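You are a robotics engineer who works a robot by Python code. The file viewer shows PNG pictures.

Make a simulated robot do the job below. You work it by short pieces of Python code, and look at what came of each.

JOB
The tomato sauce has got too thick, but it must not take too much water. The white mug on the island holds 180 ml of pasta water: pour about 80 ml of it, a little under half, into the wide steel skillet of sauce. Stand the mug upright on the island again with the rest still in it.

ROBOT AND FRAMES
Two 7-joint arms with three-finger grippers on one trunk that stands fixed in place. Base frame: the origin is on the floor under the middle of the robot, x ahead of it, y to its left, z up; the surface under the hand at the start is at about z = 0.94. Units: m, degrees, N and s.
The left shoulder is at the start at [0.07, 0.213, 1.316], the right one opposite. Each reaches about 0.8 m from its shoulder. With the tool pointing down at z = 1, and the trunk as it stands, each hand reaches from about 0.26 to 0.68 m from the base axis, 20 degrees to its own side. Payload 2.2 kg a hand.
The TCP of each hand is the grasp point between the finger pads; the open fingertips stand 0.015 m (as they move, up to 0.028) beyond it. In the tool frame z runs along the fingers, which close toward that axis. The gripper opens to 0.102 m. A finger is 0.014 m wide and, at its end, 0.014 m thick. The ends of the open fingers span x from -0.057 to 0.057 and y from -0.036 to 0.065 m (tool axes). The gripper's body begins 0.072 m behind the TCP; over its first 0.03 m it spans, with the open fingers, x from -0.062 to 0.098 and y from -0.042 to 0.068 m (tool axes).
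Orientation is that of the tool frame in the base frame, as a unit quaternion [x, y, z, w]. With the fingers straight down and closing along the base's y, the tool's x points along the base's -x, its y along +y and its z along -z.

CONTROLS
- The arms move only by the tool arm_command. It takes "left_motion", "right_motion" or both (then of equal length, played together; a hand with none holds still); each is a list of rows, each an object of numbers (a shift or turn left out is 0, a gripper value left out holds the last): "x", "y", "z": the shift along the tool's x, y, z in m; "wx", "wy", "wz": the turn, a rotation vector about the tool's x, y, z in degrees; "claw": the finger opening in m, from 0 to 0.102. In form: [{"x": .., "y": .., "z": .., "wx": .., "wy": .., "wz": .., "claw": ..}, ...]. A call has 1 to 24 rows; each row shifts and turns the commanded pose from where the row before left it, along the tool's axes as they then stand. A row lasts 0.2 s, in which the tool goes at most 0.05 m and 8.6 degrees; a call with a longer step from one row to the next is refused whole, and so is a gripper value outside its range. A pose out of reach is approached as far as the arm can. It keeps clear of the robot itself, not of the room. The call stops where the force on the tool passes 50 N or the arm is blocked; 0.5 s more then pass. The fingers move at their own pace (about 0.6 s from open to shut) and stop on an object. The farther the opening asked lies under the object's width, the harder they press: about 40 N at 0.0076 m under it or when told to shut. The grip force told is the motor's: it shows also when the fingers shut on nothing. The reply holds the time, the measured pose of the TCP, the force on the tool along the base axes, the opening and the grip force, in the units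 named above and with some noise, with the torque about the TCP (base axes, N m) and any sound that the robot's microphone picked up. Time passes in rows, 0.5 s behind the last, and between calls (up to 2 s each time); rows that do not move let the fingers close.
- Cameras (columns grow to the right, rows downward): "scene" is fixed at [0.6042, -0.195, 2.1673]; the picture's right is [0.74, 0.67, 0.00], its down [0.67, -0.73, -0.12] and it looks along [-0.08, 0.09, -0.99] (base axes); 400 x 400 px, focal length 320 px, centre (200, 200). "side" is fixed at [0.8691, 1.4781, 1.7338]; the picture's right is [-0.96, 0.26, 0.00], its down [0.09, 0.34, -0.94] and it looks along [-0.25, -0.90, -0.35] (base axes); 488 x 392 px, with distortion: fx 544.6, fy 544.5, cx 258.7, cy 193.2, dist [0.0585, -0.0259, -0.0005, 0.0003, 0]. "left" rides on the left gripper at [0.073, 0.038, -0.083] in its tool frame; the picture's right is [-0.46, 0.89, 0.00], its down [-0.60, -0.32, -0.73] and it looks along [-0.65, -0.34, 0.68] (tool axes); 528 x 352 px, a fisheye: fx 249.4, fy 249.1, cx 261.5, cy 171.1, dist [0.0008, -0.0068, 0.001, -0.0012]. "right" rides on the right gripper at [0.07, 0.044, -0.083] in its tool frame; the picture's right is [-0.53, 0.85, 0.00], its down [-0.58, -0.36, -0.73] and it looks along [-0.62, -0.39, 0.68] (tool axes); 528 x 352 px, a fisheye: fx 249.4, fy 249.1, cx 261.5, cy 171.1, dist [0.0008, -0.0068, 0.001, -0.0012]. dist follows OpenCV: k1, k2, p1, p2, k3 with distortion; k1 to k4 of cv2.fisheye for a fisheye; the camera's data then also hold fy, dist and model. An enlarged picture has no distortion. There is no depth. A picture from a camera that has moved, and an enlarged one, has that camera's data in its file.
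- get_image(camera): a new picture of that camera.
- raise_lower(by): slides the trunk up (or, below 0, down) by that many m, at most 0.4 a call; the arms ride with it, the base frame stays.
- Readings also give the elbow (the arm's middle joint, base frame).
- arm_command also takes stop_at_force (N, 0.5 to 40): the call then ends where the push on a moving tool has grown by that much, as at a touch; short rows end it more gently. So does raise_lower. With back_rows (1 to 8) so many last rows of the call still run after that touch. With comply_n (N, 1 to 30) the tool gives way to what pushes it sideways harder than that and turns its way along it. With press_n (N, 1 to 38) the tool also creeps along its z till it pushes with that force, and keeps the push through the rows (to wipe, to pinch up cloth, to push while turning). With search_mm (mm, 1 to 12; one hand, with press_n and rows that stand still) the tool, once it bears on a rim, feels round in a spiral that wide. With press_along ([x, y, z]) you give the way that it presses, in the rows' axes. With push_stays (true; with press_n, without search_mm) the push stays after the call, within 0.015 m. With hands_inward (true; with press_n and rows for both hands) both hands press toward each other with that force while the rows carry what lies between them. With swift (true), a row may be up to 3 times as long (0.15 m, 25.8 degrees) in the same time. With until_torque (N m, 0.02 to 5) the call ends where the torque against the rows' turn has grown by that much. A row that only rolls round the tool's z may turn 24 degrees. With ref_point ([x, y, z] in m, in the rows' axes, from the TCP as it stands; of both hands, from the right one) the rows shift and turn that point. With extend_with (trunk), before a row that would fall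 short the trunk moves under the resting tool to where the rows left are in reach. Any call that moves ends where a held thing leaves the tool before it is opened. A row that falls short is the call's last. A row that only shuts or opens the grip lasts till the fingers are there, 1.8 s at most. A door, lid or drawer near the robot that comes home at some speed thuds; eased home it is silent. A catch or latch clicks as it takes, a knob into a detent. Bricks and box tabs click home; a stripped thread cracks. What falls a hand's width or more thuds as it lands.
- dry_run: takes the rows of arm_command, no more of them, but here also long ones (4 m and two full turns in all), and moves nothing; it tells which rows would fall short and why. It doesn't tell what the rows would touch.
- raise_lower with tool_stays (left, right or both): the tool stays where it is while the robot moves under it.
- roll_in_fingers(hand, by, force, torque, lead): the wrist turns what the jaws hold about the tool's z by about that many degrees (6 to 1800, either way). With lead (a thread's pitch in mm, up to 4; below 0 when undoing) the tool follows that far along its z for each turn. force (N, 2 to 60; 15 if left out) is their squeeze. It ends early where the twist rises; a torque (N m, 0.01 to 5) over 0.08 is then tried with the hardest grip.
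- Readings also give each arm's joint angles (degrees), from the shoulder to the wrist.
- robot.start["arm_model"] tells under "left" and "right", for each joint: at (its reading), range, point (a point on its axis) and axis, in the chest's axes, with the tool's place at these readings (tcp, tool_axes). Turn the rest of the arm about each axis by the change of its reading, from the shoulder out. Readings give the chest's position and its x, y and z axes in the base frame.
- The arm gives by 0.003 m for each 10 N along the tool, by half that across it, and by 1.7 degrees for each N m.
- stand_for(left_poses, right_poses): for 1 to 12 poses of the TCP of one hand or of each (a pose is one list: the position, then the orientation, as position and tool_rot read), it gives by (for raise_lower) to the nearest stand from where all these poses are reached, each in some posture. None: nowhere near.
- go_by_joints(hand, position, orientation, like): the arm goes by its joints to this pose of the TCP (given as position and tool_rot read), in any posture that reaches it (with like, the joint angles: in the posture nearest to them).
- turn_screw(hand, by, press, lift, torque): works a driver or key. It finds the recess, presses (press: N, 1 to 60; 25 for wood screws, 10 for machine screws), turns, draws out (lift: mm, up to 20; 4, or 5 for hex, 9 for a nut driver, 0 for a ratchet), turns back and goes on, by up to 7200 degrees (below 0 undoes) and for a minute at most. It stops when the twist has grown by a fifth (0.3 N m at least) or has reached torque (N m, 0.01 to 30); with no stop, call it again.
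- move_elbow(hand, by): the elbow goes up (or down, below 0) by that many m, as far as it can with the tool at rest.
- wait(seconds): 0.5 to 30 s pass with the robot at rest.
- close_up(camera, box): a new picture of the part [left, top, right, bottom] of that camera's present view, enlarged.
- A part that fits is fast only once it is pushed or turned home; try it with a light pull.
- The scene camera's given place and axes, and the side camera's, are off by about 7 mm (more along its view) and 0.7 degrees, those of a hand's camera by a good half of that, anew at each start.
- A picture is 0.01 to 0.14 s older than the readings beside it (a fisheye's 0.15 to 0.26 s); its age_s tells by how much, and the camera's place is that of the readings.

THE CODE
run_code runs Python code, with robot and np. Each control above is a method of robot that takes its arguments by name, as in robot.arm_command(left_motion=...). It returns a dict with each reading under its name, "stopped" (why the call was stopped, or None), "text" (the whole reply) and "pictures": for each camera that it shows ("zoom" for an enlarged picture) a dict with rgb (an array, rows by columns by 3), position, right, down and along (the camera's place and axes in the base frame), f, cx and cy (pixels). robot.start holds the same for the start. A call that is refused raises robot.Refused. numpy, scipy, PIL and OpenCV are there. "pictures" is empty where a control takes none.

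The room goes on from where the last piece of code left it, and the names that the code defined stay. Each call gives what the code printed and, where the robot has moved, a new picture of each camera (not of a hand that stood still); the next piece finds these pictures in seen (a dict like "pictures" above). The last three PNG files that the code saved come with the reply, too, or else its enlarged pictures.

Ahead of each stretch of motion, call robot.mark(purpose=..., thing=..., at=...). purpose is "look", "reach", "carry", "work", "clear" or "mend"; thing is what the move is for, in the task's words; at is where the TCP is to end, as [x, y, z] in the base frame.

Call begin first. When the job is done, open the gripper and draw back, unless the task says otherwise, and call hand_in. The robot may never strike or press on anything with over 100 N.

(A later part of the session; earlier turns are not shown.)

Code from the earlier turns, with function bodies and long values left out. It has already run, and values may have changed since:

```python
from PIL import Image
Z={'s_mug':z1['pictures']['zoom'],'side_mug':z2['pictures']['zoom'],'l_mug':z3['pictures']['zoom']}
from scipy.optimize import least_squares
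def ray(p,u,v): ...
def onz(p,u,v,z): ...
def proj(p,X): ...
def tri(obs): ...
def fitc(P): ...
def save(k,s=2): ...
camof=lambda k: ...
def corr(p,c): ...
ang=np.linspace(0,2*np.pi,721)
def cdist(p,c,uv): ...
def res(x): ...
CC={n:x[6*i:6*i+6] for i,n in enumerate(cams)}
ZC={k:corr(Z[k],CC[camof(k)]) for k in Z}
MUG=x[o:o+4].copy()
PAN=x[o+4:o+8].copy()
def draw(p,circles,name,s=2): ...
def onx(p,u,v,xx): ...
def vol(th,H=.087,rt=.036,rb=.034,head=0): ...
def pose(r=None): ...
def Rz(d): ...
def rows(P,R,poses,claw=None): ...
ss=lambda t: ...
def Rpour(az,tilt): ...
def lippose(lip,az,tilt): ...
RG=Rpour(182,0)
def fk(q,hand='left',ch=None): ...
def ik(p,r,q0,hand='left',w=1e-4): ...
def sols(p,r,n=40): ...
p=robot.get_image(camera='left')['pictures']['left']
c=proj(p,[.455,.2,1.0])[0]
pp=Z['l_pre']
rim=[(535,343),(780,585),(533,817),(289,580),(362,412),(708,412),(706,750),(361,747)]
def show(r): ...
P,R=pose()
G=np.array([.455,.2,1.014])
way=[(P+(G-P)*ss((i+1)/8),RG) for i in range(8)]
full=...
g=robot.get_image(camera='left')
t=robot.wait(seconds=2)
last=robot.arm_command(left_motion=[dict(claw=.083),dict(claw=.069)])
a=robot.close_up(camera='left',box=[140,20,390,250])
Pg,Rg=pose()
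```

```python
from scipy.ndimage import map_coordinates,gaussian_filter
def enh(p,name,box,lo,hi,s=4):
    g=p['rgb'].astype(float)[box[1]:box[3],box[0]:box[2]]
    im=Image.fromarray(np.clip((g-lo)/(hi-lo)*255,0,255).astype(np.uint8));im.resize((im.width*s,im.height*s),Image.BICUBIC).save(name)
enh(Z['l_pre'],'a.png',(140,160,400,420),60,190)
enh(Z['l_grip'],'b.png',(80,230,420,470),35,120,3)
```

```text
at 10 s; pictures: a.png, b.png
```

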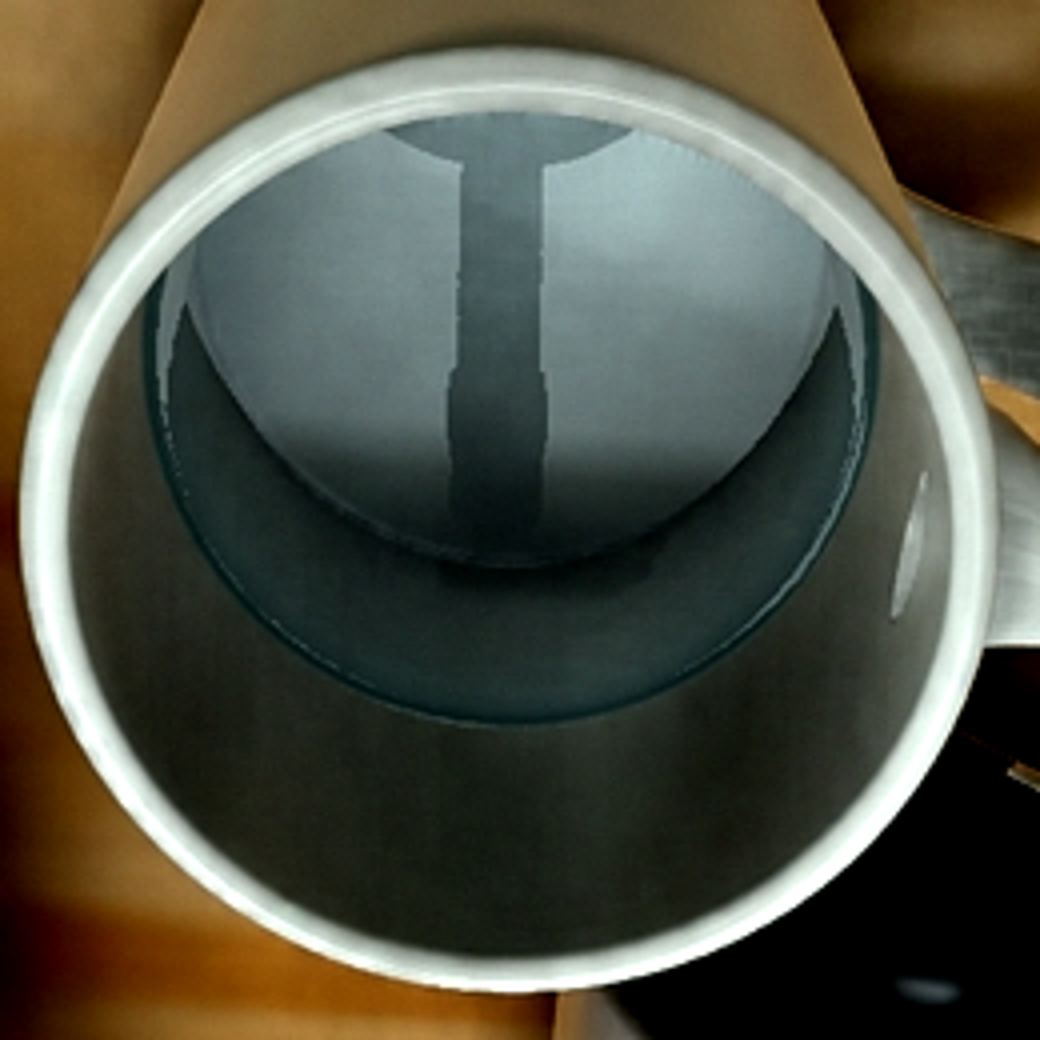

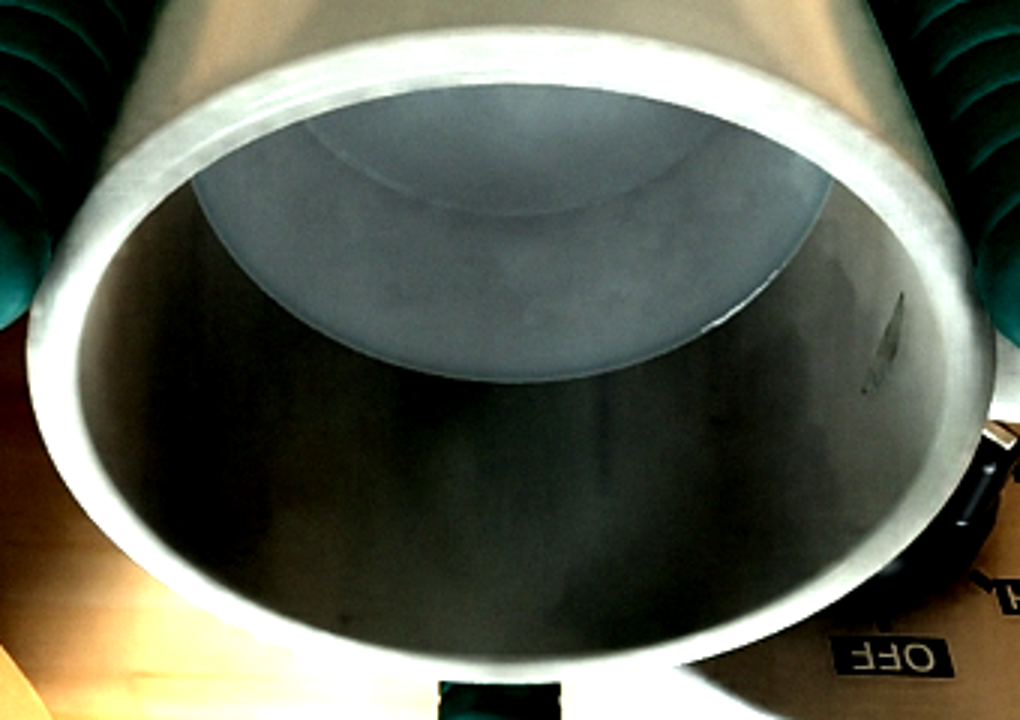

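```python
A=lambda L:np.array(L)/4+[140,160]
B=lambda L:np.array(L)/3+[80,230]
data={'l_pre':dict(out=A([(510,45),(999,520),(505,994),(18,520)]),inn=A([(510,112),(952,520),(505,958),(67,520)]),
                   wat=A([(141,330),(880,330),(510,727),(250,615),(770,617)]),bot=A([(195,260),(828,265),(510,569)])),
      'l_grip':dict(out=B([(520,25),(997,365),(500,682),(26,355)]),inn=B([(520,84),(947,370),(510,660),(78,365)]),
                   wat=B([(192,185),(833,182),(515,383),(300,320),(735,318)]),bot=B([(308,126),(722,124),(515,216)]))}
FIT={}
for k,D in data.items():
    p=Z[k]
    def raycirc(uv,c):  # signed distance between the ray and the rim's centre line
        o,d=ray(p,*uv);C=np.c_[c[0]+c[3]*np.cos(ang),c[1]+c[3]*np.sin(ang),np.full(len(ang),c[2])]
        dist=np.linalg.norm(np.cross(C-o,d),axis=1).min();X=onz(p,*uv,c[2])
        return dist*np.sign(np.hypot(X[0]-c[0],X[1]-c[1])-c[3])
    for zr in (1.029,1.030,1.031):
        f=lambda y:np.r_[[raycirc(u,[y[0],y[1],zr,y[2]])-y[3] for u in D['out']],[raycirc(u,[y[0],y[1],zr,y[2]])+y[3] for u in D['inn']]]*1e3
        s=least_squares(f,[.4552,.2003,.0378,.002],x_scale=.001,diff_step=1e-5);y=s.x
        print(k,zr,'rim',y,np.round(s.fun,2))
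        for nm,z0 in(('wat',.99),('bot',.945)):
            s=least_squares(lambda w:[1e3*(np.linalg.norm(onz(p,*u,w[0])[:2]-y[:2])-w[1]) for u in D[nm]],[z0,.035]);print('    ',nm,s.x,np.round(s.fun,2))
```

```text
l_pre 1.029 rim [0.4562 0.2002 0.0382 0.0019] [ 0.43 -0.26  0.09 -0.2   0.19 -0.21  0.38 -0.3 ]
     wat [0.99  0.035] [ 0.07 -0.01  0.14  0.   -0.21]
     bot [0.9579 0.0336] [ 0.08 -0.08 -0.  ]
l_pre 1.03 rim [0.4557 0.2002 0.038  0.0018] [ 0.42 -0.26  0.09 -0.2   0.19 -0.21  0.38 -0.3 ]
     wat [0.9912 0.0348] [ 0.07 -0.01  0.14  0.   -0.21]
     bot [0.9593 0.0333] [ 0.08 -0.08 -0.  ]
l_pre 1.031 rim [0.4551 0.2002 0.0377 0.0018] [ 0.43 -0.26  0.09 -0.2   0.19 -0.21  0.37 -0.3 ]
     wat [0.9924 0.0346] [ 0.07 -0.01  0.14  0.   -0.21]
     bot [0.9608 0.0331] [ 0.08 -0.08 -0.  ]
l_grip 1.029 rim [0.4572 0.2013 0.0391 0.0017] [ 0.38  0.   -0.26  0.05  0.16 -0.37  0.82 -0.43]
     wat [0.9896 0.0357] [ 0.26 -0.35 -0.2   0.09  0.2 ]
     bot [0.9594 0.0327] [ 0.24 -0.23 -0.01]
l_grip 1.03 rim [0.456  0.2013 0.0385 0.0017] [ 0.39  0.   -0.27  0.05  0.17 -0.37  0.79 -0.43]
     wat [0.9912 0.0352] [ 0.25 -0.34 -0.19  0.09  0.19]
     bot [0.9614 0.0322] [ 0.24 -0.23 -0.01]
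l_grip 1.031 rim [0.4548 0.2012 0.0379 0.0017] [ 0.4   0.   -0.28  0.05  0.18 -0.37  0.76 -0.43]
     wat [0.9927 0.0347] [ 0.25 -0.34 -0.19  0.09  0.19]
     bot [0.9634 0.0317] [ 0.24 -0.22 -0.01]
at 10 s; pictures: none, as the robot has not moved
```

```python
GE=dict(H=.0892,rt=.0359,rb=.0334)
print([(t,round(vol(t,**GE))) for t in range(46,68,1)])
P,R=pose();P_GR,R_GR=P.copy(),R
AZ=143;LXY=[.575,.035]
Pe,Re=lippose(LXY+[1.135],AZ,38);print(Pe)
def carry(t):
    h=ss((t-.30)/.70)
    p=P_GR+(Pe-P_GR)*h
    p[2]=P_GR[2]+(1.175-P_GR[2])*ss(t/.45)+(Pe[2]-1.175)*ss((t-.68)/.32)
    return p,Rpour(182+(AZ-182)*h,38*ss((t-.5)/.5))
way=[carry((i+1)/24) for i in range(24)]
# clearance of the mug's wall and foot from the skillet's rim
aa=np.linspace(0,2*np.pi,60);MP=np.vstack([np.c_[.04*np.cos(aa),.04*np.sin(aa),np.full(60,z)] for z in np.linspace(-.018,.077,12)])
RIM=np.c_[PAN[0]+PAN[3]*np.cos(ang),PAN[1]+PAN[3]*np.sin(ang),np.full(len(ang),PAN[2])]
from scipy.spatial.distance import cdist as cd
cl=[round(cd(p+r.apply(MP),RIM).min(),3) for p,r in way];print(min(cl))
rw=rows(P,R,way);d=robot.dry_run(left_motion=rw)['text'];print(d)
assert min(cl)>.015 and 'every row' in d
robot.mark(purpose="carry",thing="white mug",at=[float(v) for v in Pe])
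last=robot.arm_command(left_motion=rw);show(last)
a=robot.close_up(camera='left',box=[140,20,390,250]);Z['l_38']=a['pictures']['zoom'];P38,R38=pose();save('l_38')
```

```text
[(46, 192), (47, 187), (48, 182), (49, 177), (50, 172), (51, 166), (52, 160), (53, 154), (54, 148), (55, 142), (56, 135), (57, 129), (58, 123), (59, 117), (60, 111), (61, 105), (62, 100), (63, 94), (64, 88), (65, 83), (66, 78), (67, 73)]
[0.6089 0.0095 1.144 ]
0.022
every row is in reach
{'stopped': None, 'time': 16.2, 'left_position': [0.6086, 0.0125, 1.143], 'left_tool_rot': [0.056, 0.944, -0.179, 0.27], 'left_ft_force': [-0.4, -0.5, -4.7], 'left_wrist_torque': [0.04, 0.07, -0.01], 'left_width': 0.0746, 'left_gripper_force': 39.6, 'left_joint angles': [91.0, 27.1, -92.2, 90.1, -108.4, 54.9, -117.4], 'left_elbow': [0.3524, 0.3239, 1.3206], 'chest position': [0.001, 0.0002, 1.3151]}
  >> left joints allow a turn about the tool's z of: [60.0, -330.0]
at 16 s; pictures: scene, left, side, l_38.png
```

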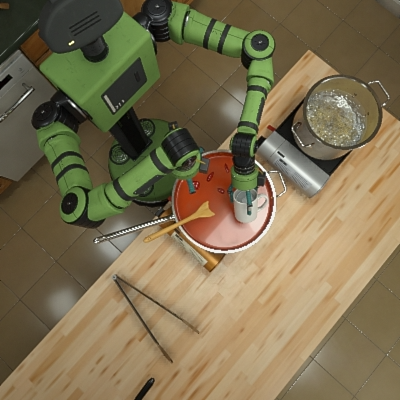

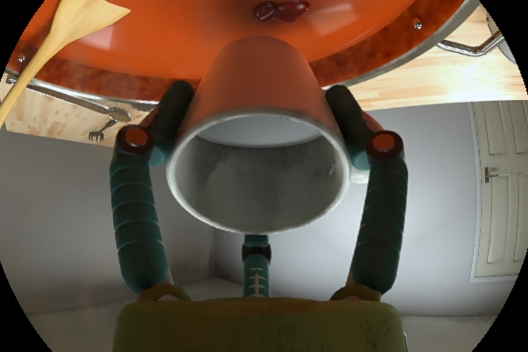

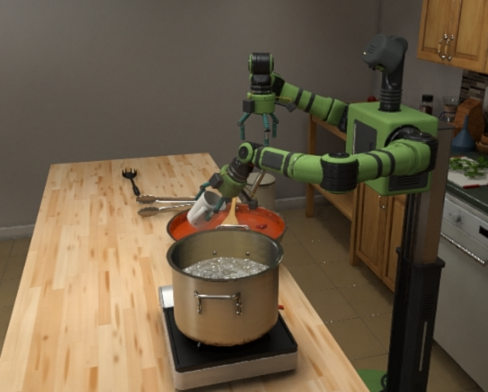

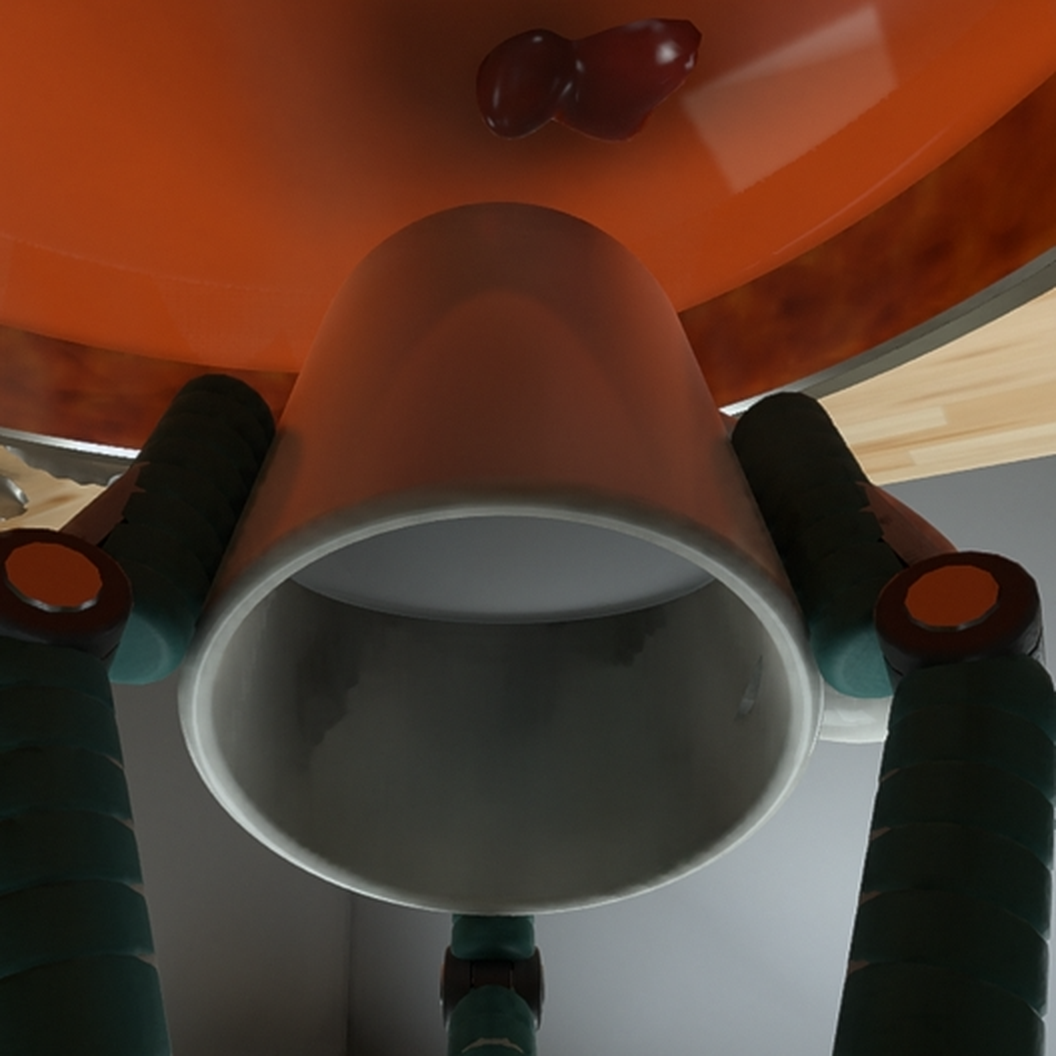

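```python
W0=[]
for i in range(3):
    last=robot.wait(seconds=5);W0.append(last['left_mean force']);print(last['left_mean force'],last['right_mean force'],last['left_wrist_torque'])
show(last)
def tilt(r=None):
    R=pose(r)[1];ax=(R*R_GR.inv()).apply([0,0,1]);return np.degrees(np.arccos(ax[2])),np.degrees(np.arctan2(ax[1],ax[0]))
print(tilt(),np.mean(W0,0))
a=robot.close_up(camera='side',box=[175,165,265,240]);Z['side_38']=a['pictures']['zoom'];save('side_38')
a=robot.close_up(camera='scene',box=[200,150,290,240]);Z['s_38']=a['pictures']['zoom'];save('s_38')
Image.fromarray(robot.get_image(camera='right')['pictures']['right']['rgb']).save('r.png')
```

```text
[0.03, 0.07, -4.71] [0.07, 0.04, -0.03] [0.04, 0.1, 0.0]
[-0.06, 0.05, -4.7] [0.05, 0.05, -0.07] [0.08, 0.08, 0.0]
[-0.07, 0.03, -4.73] [0.14, 0.15, 0.1] [0.02, 0.09, 0.02]
{'stopped': None, 'time': 31.2, 'left_position': [0.6086, 0.0128, 1.1432], 'left_tool_rot': [0.056, 0.944, -0.179, 0.27], 'left_ft_force': [-0.7, -1.3, -4.6], 'left_wrist_torque': [0.02, 0.09, 0.02], 'left_width': 0.0746, 'left_gripper_force': 39.1, 'left_joint angles': [91.1, 27.1, -92.2, 90.1, -108.4, 55.0, -117.4], 'left_elbow': [0.3524, 0.3239, 1.3206], 'chest position': [0.001, 0.0002, 1.3151]}
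(np.float64(37.958215809542104), np.float64(142.92712382842825)) [-0.0333  0.05   -4.7133]
at 31 s; pictures: scene, side, side_38.png, s_38.png, r.png
```

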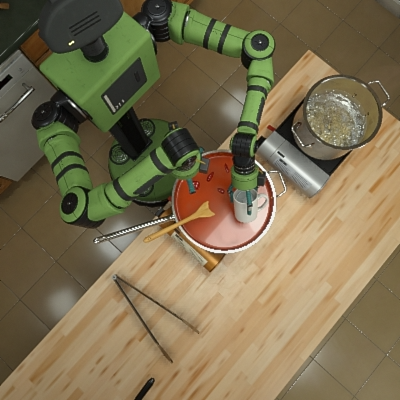

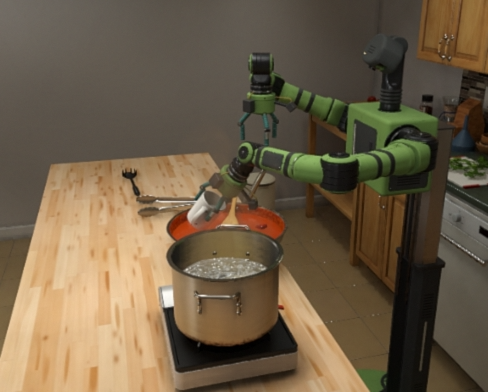

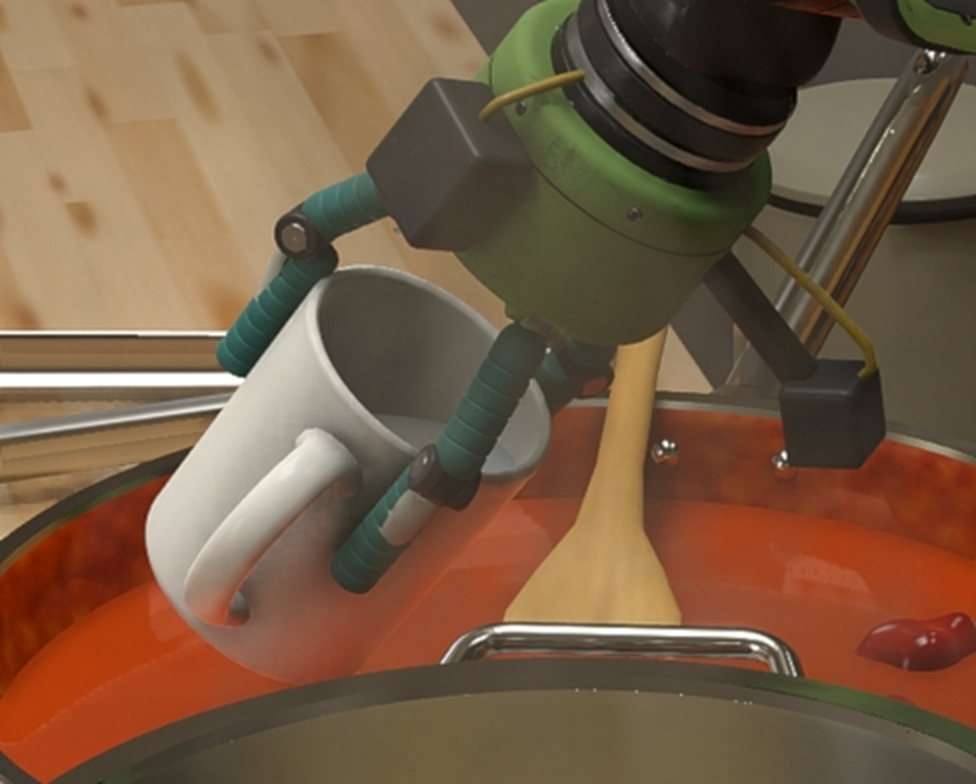

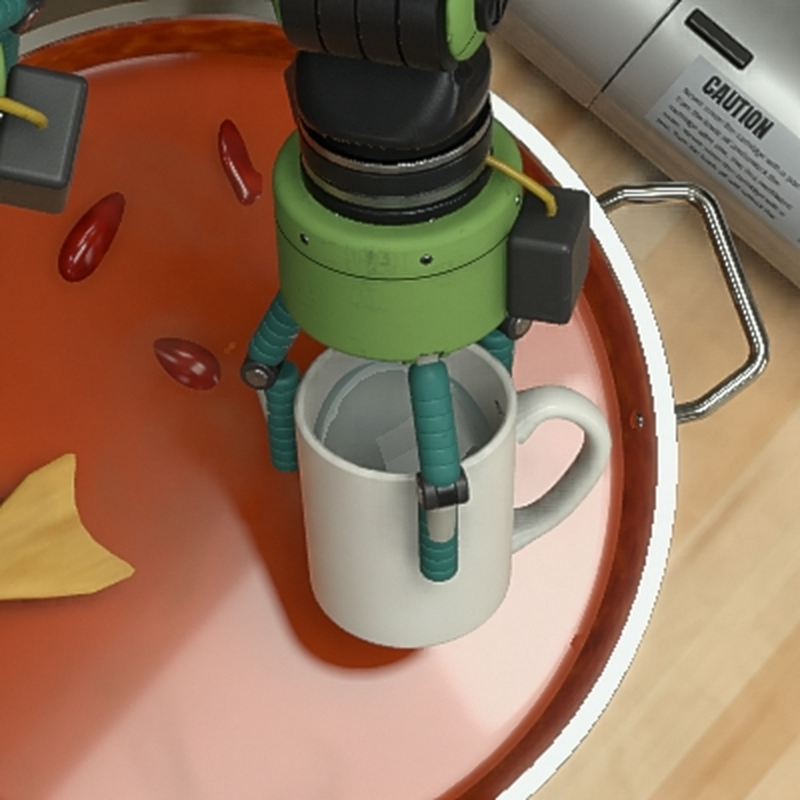

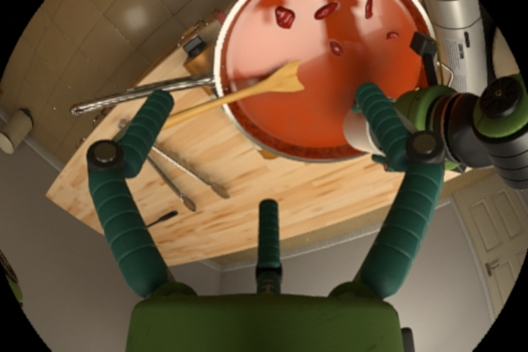

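```python
ths=[39,41.5,44.5,47,49,50.5,52,53.3,54.6,55.8,57,58,59,59.8,60.5,61]
lz=lambda th:1.135+(1.105-1.135)*(th-38)/23
way=[lippose(LXY+[lz(t)],AZ,t) for t in ths]
rw=rows(Pe,Re,way);d=robot.dry_run(left_motion=rw)['text'];print(d);assert 'every row' in d
robot.mark(purpose="work",thing="white mug, pour pasta water into the skillet",at=[float(v) for v in way[-1][0]])
last=robot.arm_command(left_motion=rw);show(last);print(tilt());CMD=way[-1]
a=robot.close_up(camera='side',box=[175,165,265,240]);Z['side_61']=a['pictures']['zoom'];save('side_61')
Image.fromarray(last['pictures']['left']['rgb']).save('l61.png')
for s_ in (1,1,4,4):
    last=robot.wait(seconds=s_);print(s_,last['left_mean force'],tilt())
    if last['left_mean force'][2]>-3.6: break
a=robot.close_up(camera='side',box=[175,165,265,240]);Z['side_61b']=a['pictures']['zoom'];save('side_61b')
```

```text
every row is in reach
{'stopped': None, 'time': 34.7, 'left_position': [0.6052, 0.0161, 1.1299], 'left_tool_rot': [0.052, 0.86, -0.279, 0.424], 'left_ft_force': [-0.6, -0.5, -4.0], 'left_wrist_torque': [0.07, 0.11, -0.01], 'left_width': 0.0746, 'left_gripper_force': 39.8, 'left_joint angles': [75.9, 37.1, -87.5, 104.2, -147.4, 38.7, -96.4], 'left_elbow': [0.3208, 0.3717, 1.2532], 'chest position': [0.0009, 0.0002, 1.3151]}
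  >> left joints allow a turn about the tool's z of: [110.0, -260.0]
(np.float64(61.1444051327116), np.float64(143.09857639233914))
Traceback (most recent call last):
  File "code20", line 8, in <module>
    Image.fromarray(last['pictures']['left']['rgb']).save('l61.png')
                    ~~~~~~~~~~~~~~~~^^^^^^^^
KeyError: 'left'
at 35 s; pictures: scene, left, side, side_61.png
```

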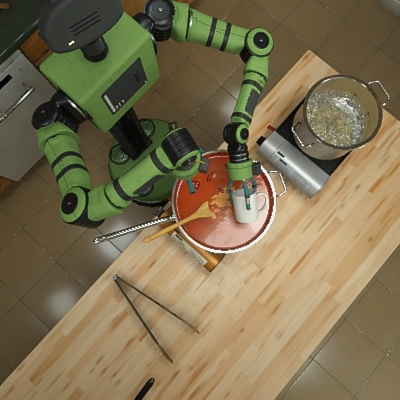

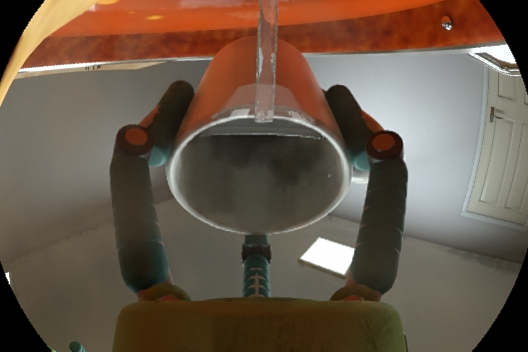

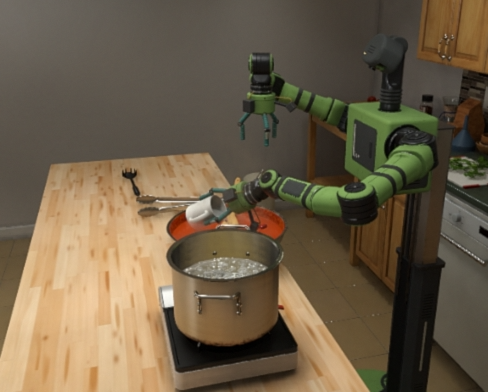

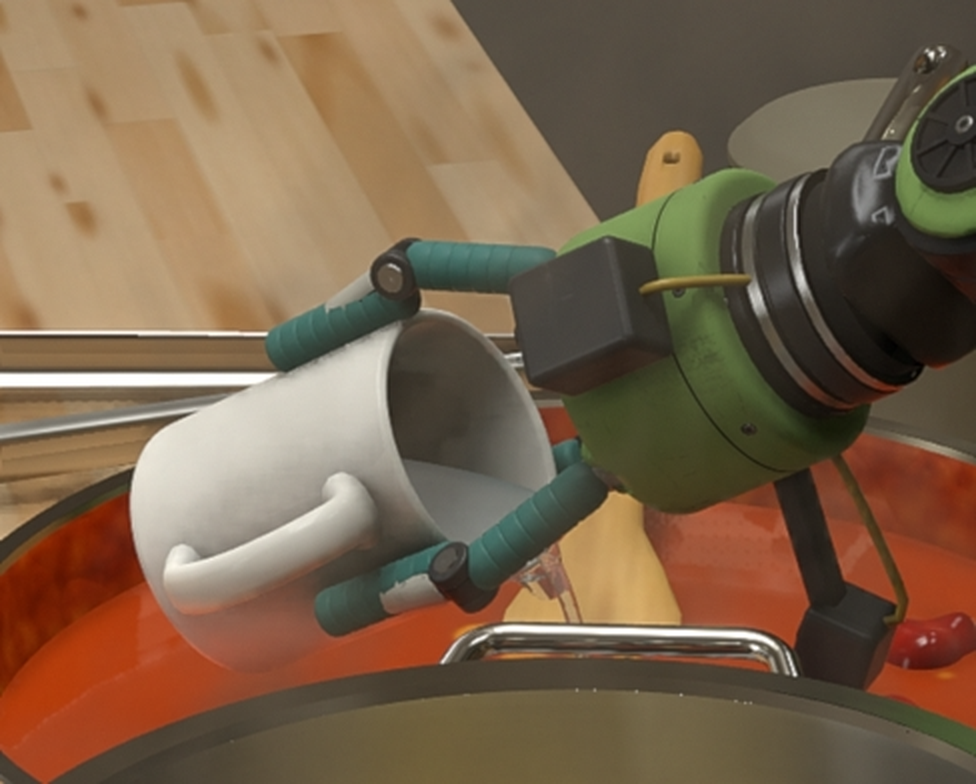

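```python
for s_ in (1,1,3,4):
    last=robot.wait(seconds=s_);print(last['time'],s_,last['left_mean force'],tilt())
    if last['left_mean force'][2]>-3.6: break
a=robot.close_up(camera='side',box=[175,165,265,240]);Z['side_61b']=a['pictures']['zoom'];save('side_61b')
a=robot.close_up(camera='left',box=[140,20,390,250]);Z['l_61']=a['pictures']['zoom'];P61,R61=pose();save('l_61')
```

```text
35.7 1 [0.08, -0.19, -4.19] (np.float64(61.09361814654241), np.float64(143.25923968465014))
36.8 1 [-0.16, -0.04, -4.12] (np.float64(61.09361814654241), np.float64(143.25923968465014))
39.9 3 [0.02, 0.03, -4.1] (np.float64(61.09361814654241), np.float64(143.25923968465014))
44.0 4 [-0.03, -0.03, -4.18] (np.float64(61.09361814654241), np.float64(143.25923968465014))
at 45 s; pictures: scene, side, side_61b.png, l_61.png
```

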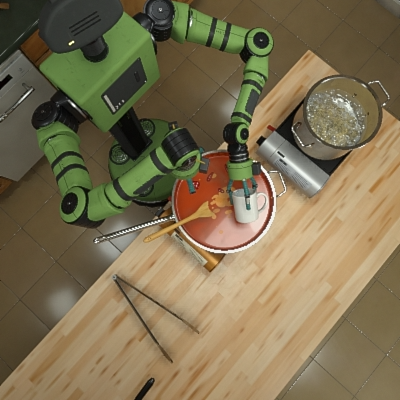

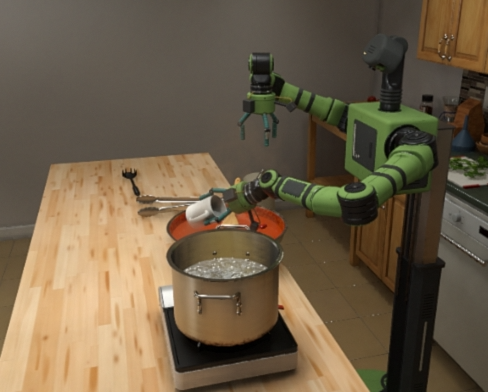

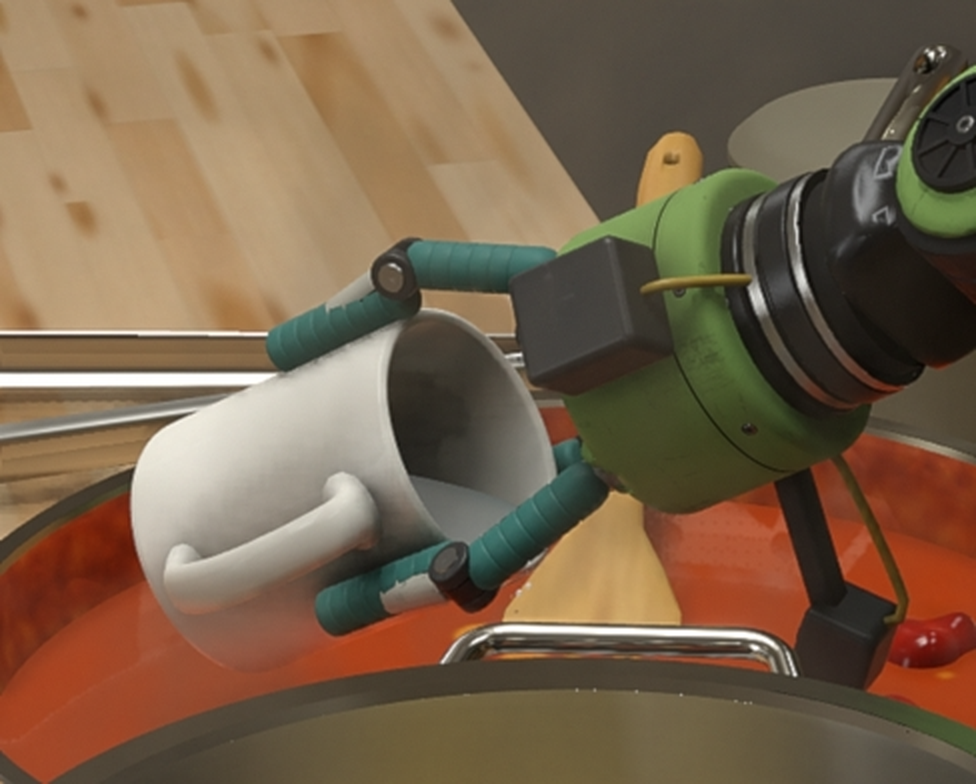

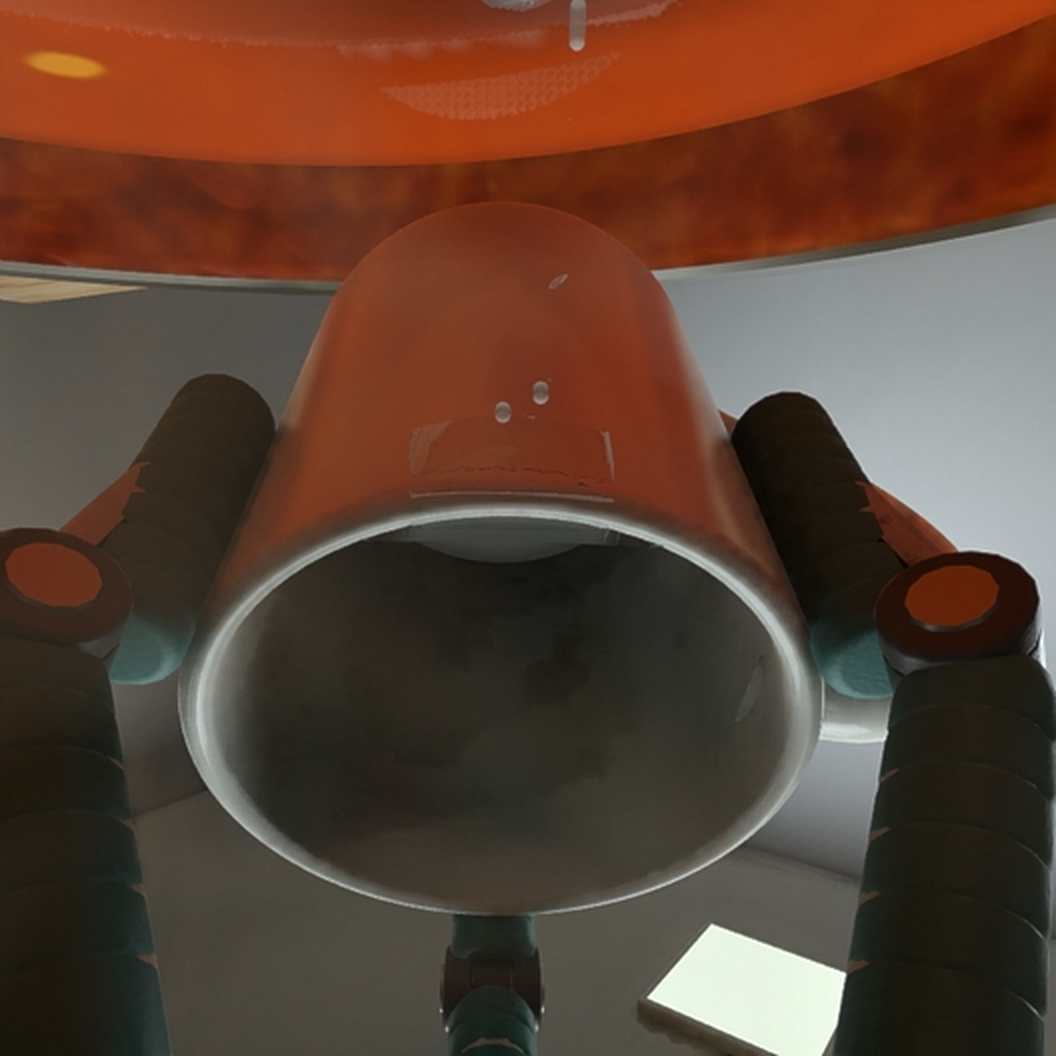

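```python
RC_T=R_GR.inv().apply(np.array([.4545,.1995,1.031])-P_GR); AX_T=R_GR.inv().apply([0,0,1]);print(RC_T,AX_T)
def mugframe(P,R): return P+R.apply(RC_T),R.apply(AX_T)
def rimpts(P,R,r=.038,dz=0):
    c,ax=mugframe(P,R);e1=np.cross(ax,[1,0,0]);e1/=np.linalg.norm(e1);e2=np.cross(ax,e1)
    return c+ax*dz+r*(np.outer(np.cos(ang),e1)+np.outer(np.sin(ang),e2))
def wallhit(p,uv,P,R):
    c,ax=mugframe(P,R);o,d=ray(p,*uv);t0=(c-o)@d
    ts=np.linspace(t0-.06,t0+.14,4001);X=o+np.outer(ts,d);h=(X-c)@ax;rad=np.linalg.norm(X-c-np.outer(h,ax),axis=1)
    ins=rad<GE['rt']+(GE['rt']-GE['rb'])*h/GE['H'];return X[np.where(ins)[0][-1]]
def volz(zw,P,R):
    c,ax=mugframe(P,R);th=max(np.degrees(np.arccos(ax[2])),.01);lipz=c[2]+.0018*ax[2]-GE['rt']*np.sin(np.radians(th))
    return vol(th,head=zw-lipz,**GE),zw-lipz
def sidefit(k,P,R,rim):
    p=corr(Z[k],CC['side'])
    def f(w):
        q=dict(p);q['cx']+=w[0];q['cy']+=w[1];C=proj(q,rimpts(P,R));return cd(np.array(rim)/2,C).min(1)
    s=least_squares(f,[.1,.1],diff_step=.1);q=dict(p);q['cx']+=s.x[0];q['cy']+=s.x[1];print(k,s.x,s.fun);return q
q38=sidefit('side_38',P38,R38,[(312,310),(365,270),(549,430),(505,477),(350,397),(460,305)])
q61=sidefit('side_61b',P61,R61,[(383,385),(428,313),(554,470),(405,480),(500,365)])
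for q,P,R,uvs in((q38,P38,R38,[(385,415),(440,421),(516,462)]),(q61,P61,R61,[(415,477),(470,487),(510,502)])):
    for uv in uvs:
        X=wallhit(q,np.array(uv)/2,P,R);print(uv,X,volz(X[2],P,R))
X=wallhit(Z['l_38'],(505/2,623/2),P38,R38);print('hand38',X,volz(X[2],P38,R38))
X=wallhit(Z['l_grip'],(503/2,715/2),Pg,Rg);print('hand0',X,volz(X[2],Pg,Rg))
print([(t,round(vol(t,head=.002,**GE)),round(vol(t,head=.003,**GE))) for t in (61.1,62,63,64,64.5,65,66)])
```

```text
[-0.0005  0.0003 -0.0158] [ 0.0014  0.0025 -1.    ]
side_38 [ 1.3846 -1.299 ] [1.3408 0.263  1.2392 0.4437 0.6364 0.7024]
side_61b [5.1198 1.7913] [0.5446 1.3408 1.1565 0.6819 2.6504]
(385, 415) [ 0.6067 -0.028   1.1255] (np.float64(180.5313854421382), np.float64(-0.009506765343339385))
(440, 421) [ 0.5926 -0.0179  1.126 ] (np.float64(183.02051497395965), np.float64(-0.008990884893751216))
(516, 462) [0.5782 0.0192 1.1263] (np.float64(184.52947405433054), np.float64(-0.008678413100925875))
(415, 477) [ 0.6017 -0.0228  1.1096] (np.float64(119.03711332215069), np.float64(0.0023803622744471564))
(470, 487) [ 0.5882 -0.0094  1.1104] (np.float64(123.41334696312748), np.float64(0.0030923557545554647))
(510, 502) [0.5793 0.0037 1.1099] (np.float64(120.64449708876717), np.float64(0.002642669632152872))
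hand38 [ 0.6557 -0.0213  1.1245] (np.float64(175.69883420436943), np.float64(-0.010509883863313307))
code22:11: RuntimeWarning: invalid value encountered in arccos
  c,ax=mugframe(P,R);th=max(np.degrees(np.arccos(ax[2])),.01);lipz=c[2]+.0018*ax[2]-GE['rt']*np.sin(np.radians(th))
hand0 [0.4891 0.2034 0.9928] (np.float64(nan), np.float64(nan))
[(61.1, 117, 123), (62, 111, 117), (63, 106, 112), (64, 100, 106), (64.5, 97, 103), (65, 94, 100), (66, 89, 95)]
at 45 s; pictures: none, as the robot has not moved
```

```python
way=[lippose(LXY+[1.105],AZ,t) for t in (61.7,62.8,63.9,64.6)]
last=robot.arm_command(left_motion=rows(*CMD,way));CMD=way[-1];show(last);print(tilt())
for s_ in (1.5,3,3.5):
    last=robot.wait(seconds=s_);print(last['time'],s_,last['left_mean force'],tilt())
a=robot.close_up(camera='side',box=[175,165,265,240]);Z['side_64']=a['pictures']['zoom'];save('side_64')
a=robot.close_up(camera='left',box=[140,20,390,250]);Z['l_64']=a['pictures']['zoom'];P64,R64=pose();save('l_64')
```

```text
{'stopped': None, 'time': 46.6, 'left_position': [0.6031, 0.0165, 1.1323], 'left_tool_rot': [0.051, 0.843, -0.294, 0.448], 'left_ft_force': [0.3, -0.2, -3.8], 'left_wrist_torque': [0.07, 0.13, 0.03], 'left_width': 0.0746, 'left_gripper_force': 38.9, 'left_joint angles': [72.3, 38.2, -85.1, 105.5, -154.1, 37.1, -93.6], 'left_elbow': [0.3132, 0.377, 1.2415], 'chest position': [0.0009, 0.0001, 1.3151]}
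  >> left joints allow a turn about the tool's z of: [100.0, -250.0]
(np.float64(64.92834713802422), np.float64(143.17043401193226))
48.2 1.5 [0.11, -0.06, -4.14] (np.float64(64.92834713802422), np.float64(143.17043401193226))
51.3 3 [-0.02, 0.04, -3.88] (np.float64(64.92834713802422), np.float64(143.17043401193226))
54.9 3.5 [0.07, 0.0, -3.83] (np.float64(64.92834713802422), np.float64(143.17043401193226))
at 55 s; pictures: scene, left, side, side_64.png, l_64.png
```

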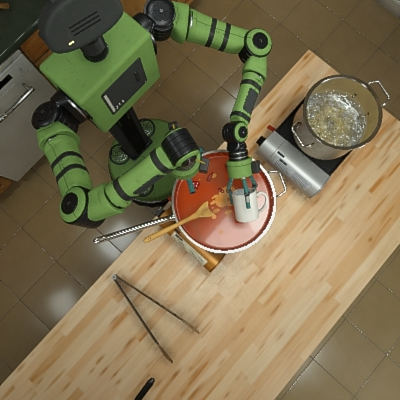

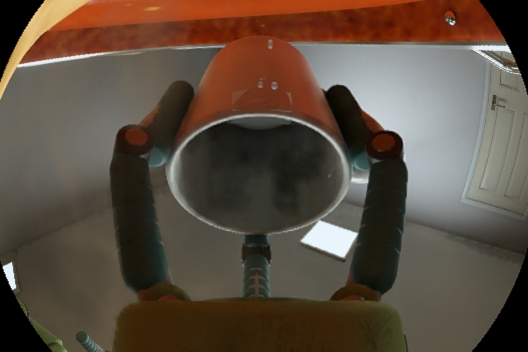

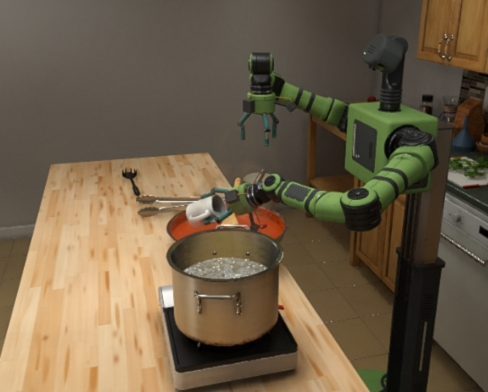

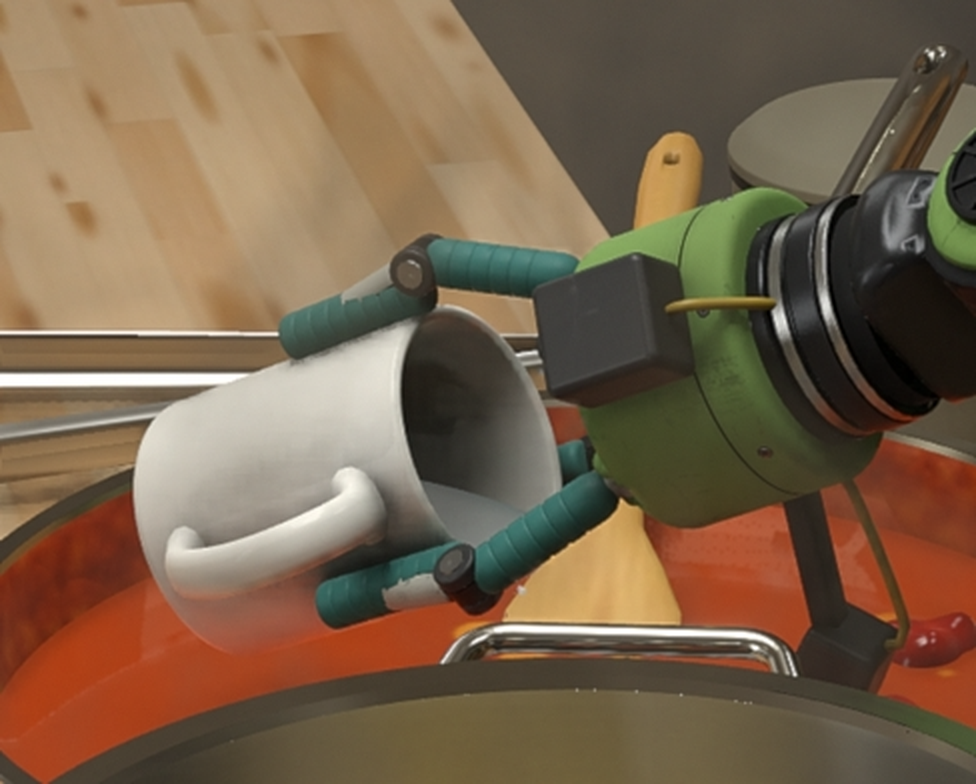

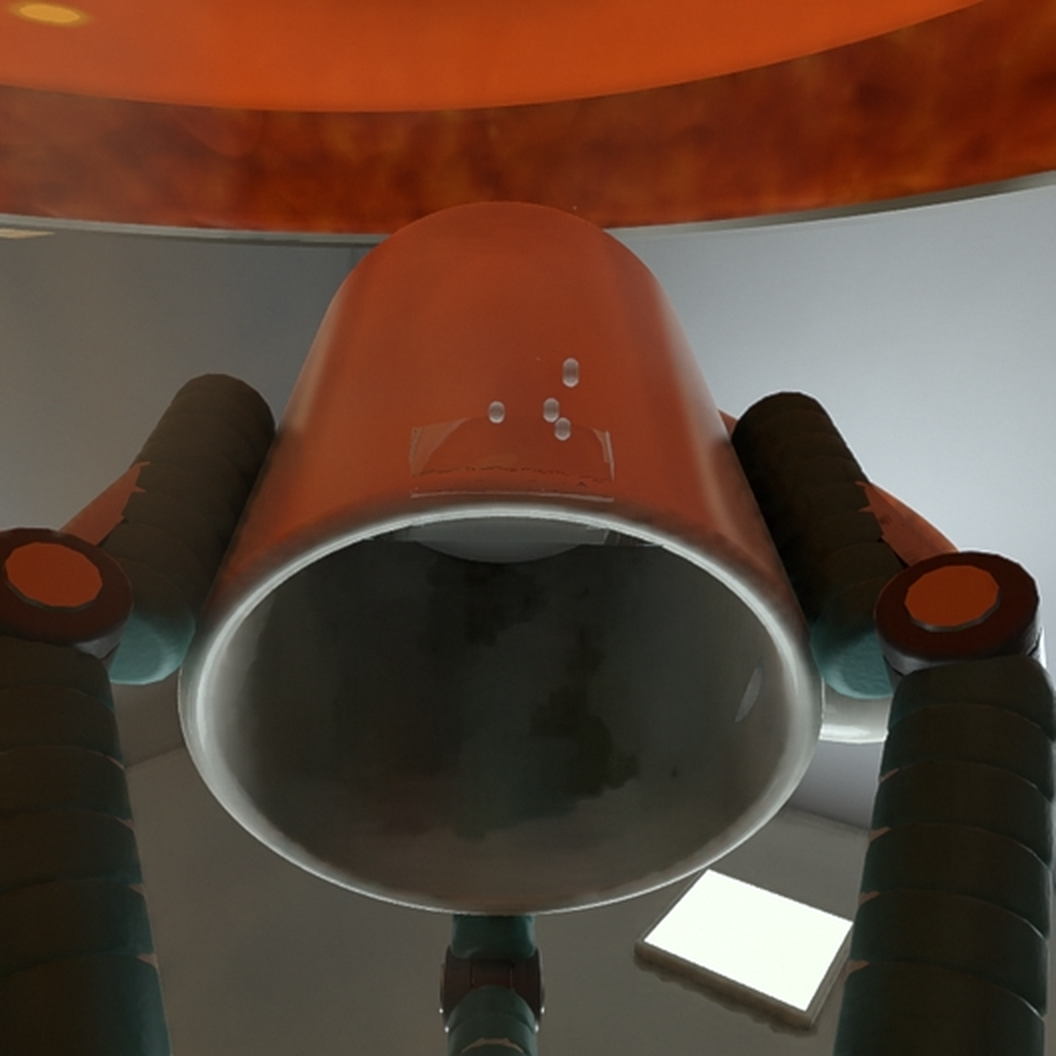

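```python
P0=CMD[0];Pu=np.array([.58,.04,1.175])
def back(t):
    h=ss(t);return P0+(Pu-P0)*np.array([ss((t-.3)/.7),ss((t-.3)/.7),h]),Rpour(AZ+8*ss((t-.4)/.6),64.6*(1-h))
way=[back((i+1)/15) for i in range(15)]
print(min((p+r.apply(MP))[:,2].min() for p,r in way),min(cd(p+r.apply(MP),RIM).min() for p,r in way))
rw=rows(*CMD,way);d=robot.dry_run(left_motion=rw)['text'];print(d);assert 'every row' in d
robot.mark(purpose="work",thing="white mug, end the pour",at=[float(v) for v in Pu])
last=robot.arm_command(left_motion=rw);CMD=way[-1];show(last)
last=robot.wait(seconds=4);print(last['left_mean force'],tilt())
a=robot.close_up(camera='left',box=[140,20,390,250]);Z['l_up']=a['pictures']['zoom'];Pup,Rup=pose();save('l_up')
enh(Z['l_up'],'b.png',(80,230,420,470),35,120,3)
```

```text
1.061501173365798 0.06824957520249211
every row is in reach
{'stopped': None, 'time': 59.0, 'left_position': [0.5803, 0.0405, 1.1746], 'left_tool_rot': [-0.009, 1.0, -0.003, 0.002], 'left_ft_force': [-0.5, -0.1, -4.3], 'left_wrist_torque': [-0.02, 0.01, -0.01], 'left_width': 0.0746, 'left_gripper_force': 38.7, 'left_joint angles': [100.2, 7.9, -94.5, 55.1, -79.9, 92.8, -131.8], 'left_elbow': [0.3692, 0.2254, 1.3678], 'chest position': [0.0008, 0.0004, 1.3155]}
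  >> left joints allow a turn about the tool's z of: [40.0, -310.0]
[-0.02, -0.12, -3.92] (np.float64(0.5749733161862447), np.float64(123.11171097540647))
at 63 s; pictures: scene, left, side, l_up.png, b.png
```

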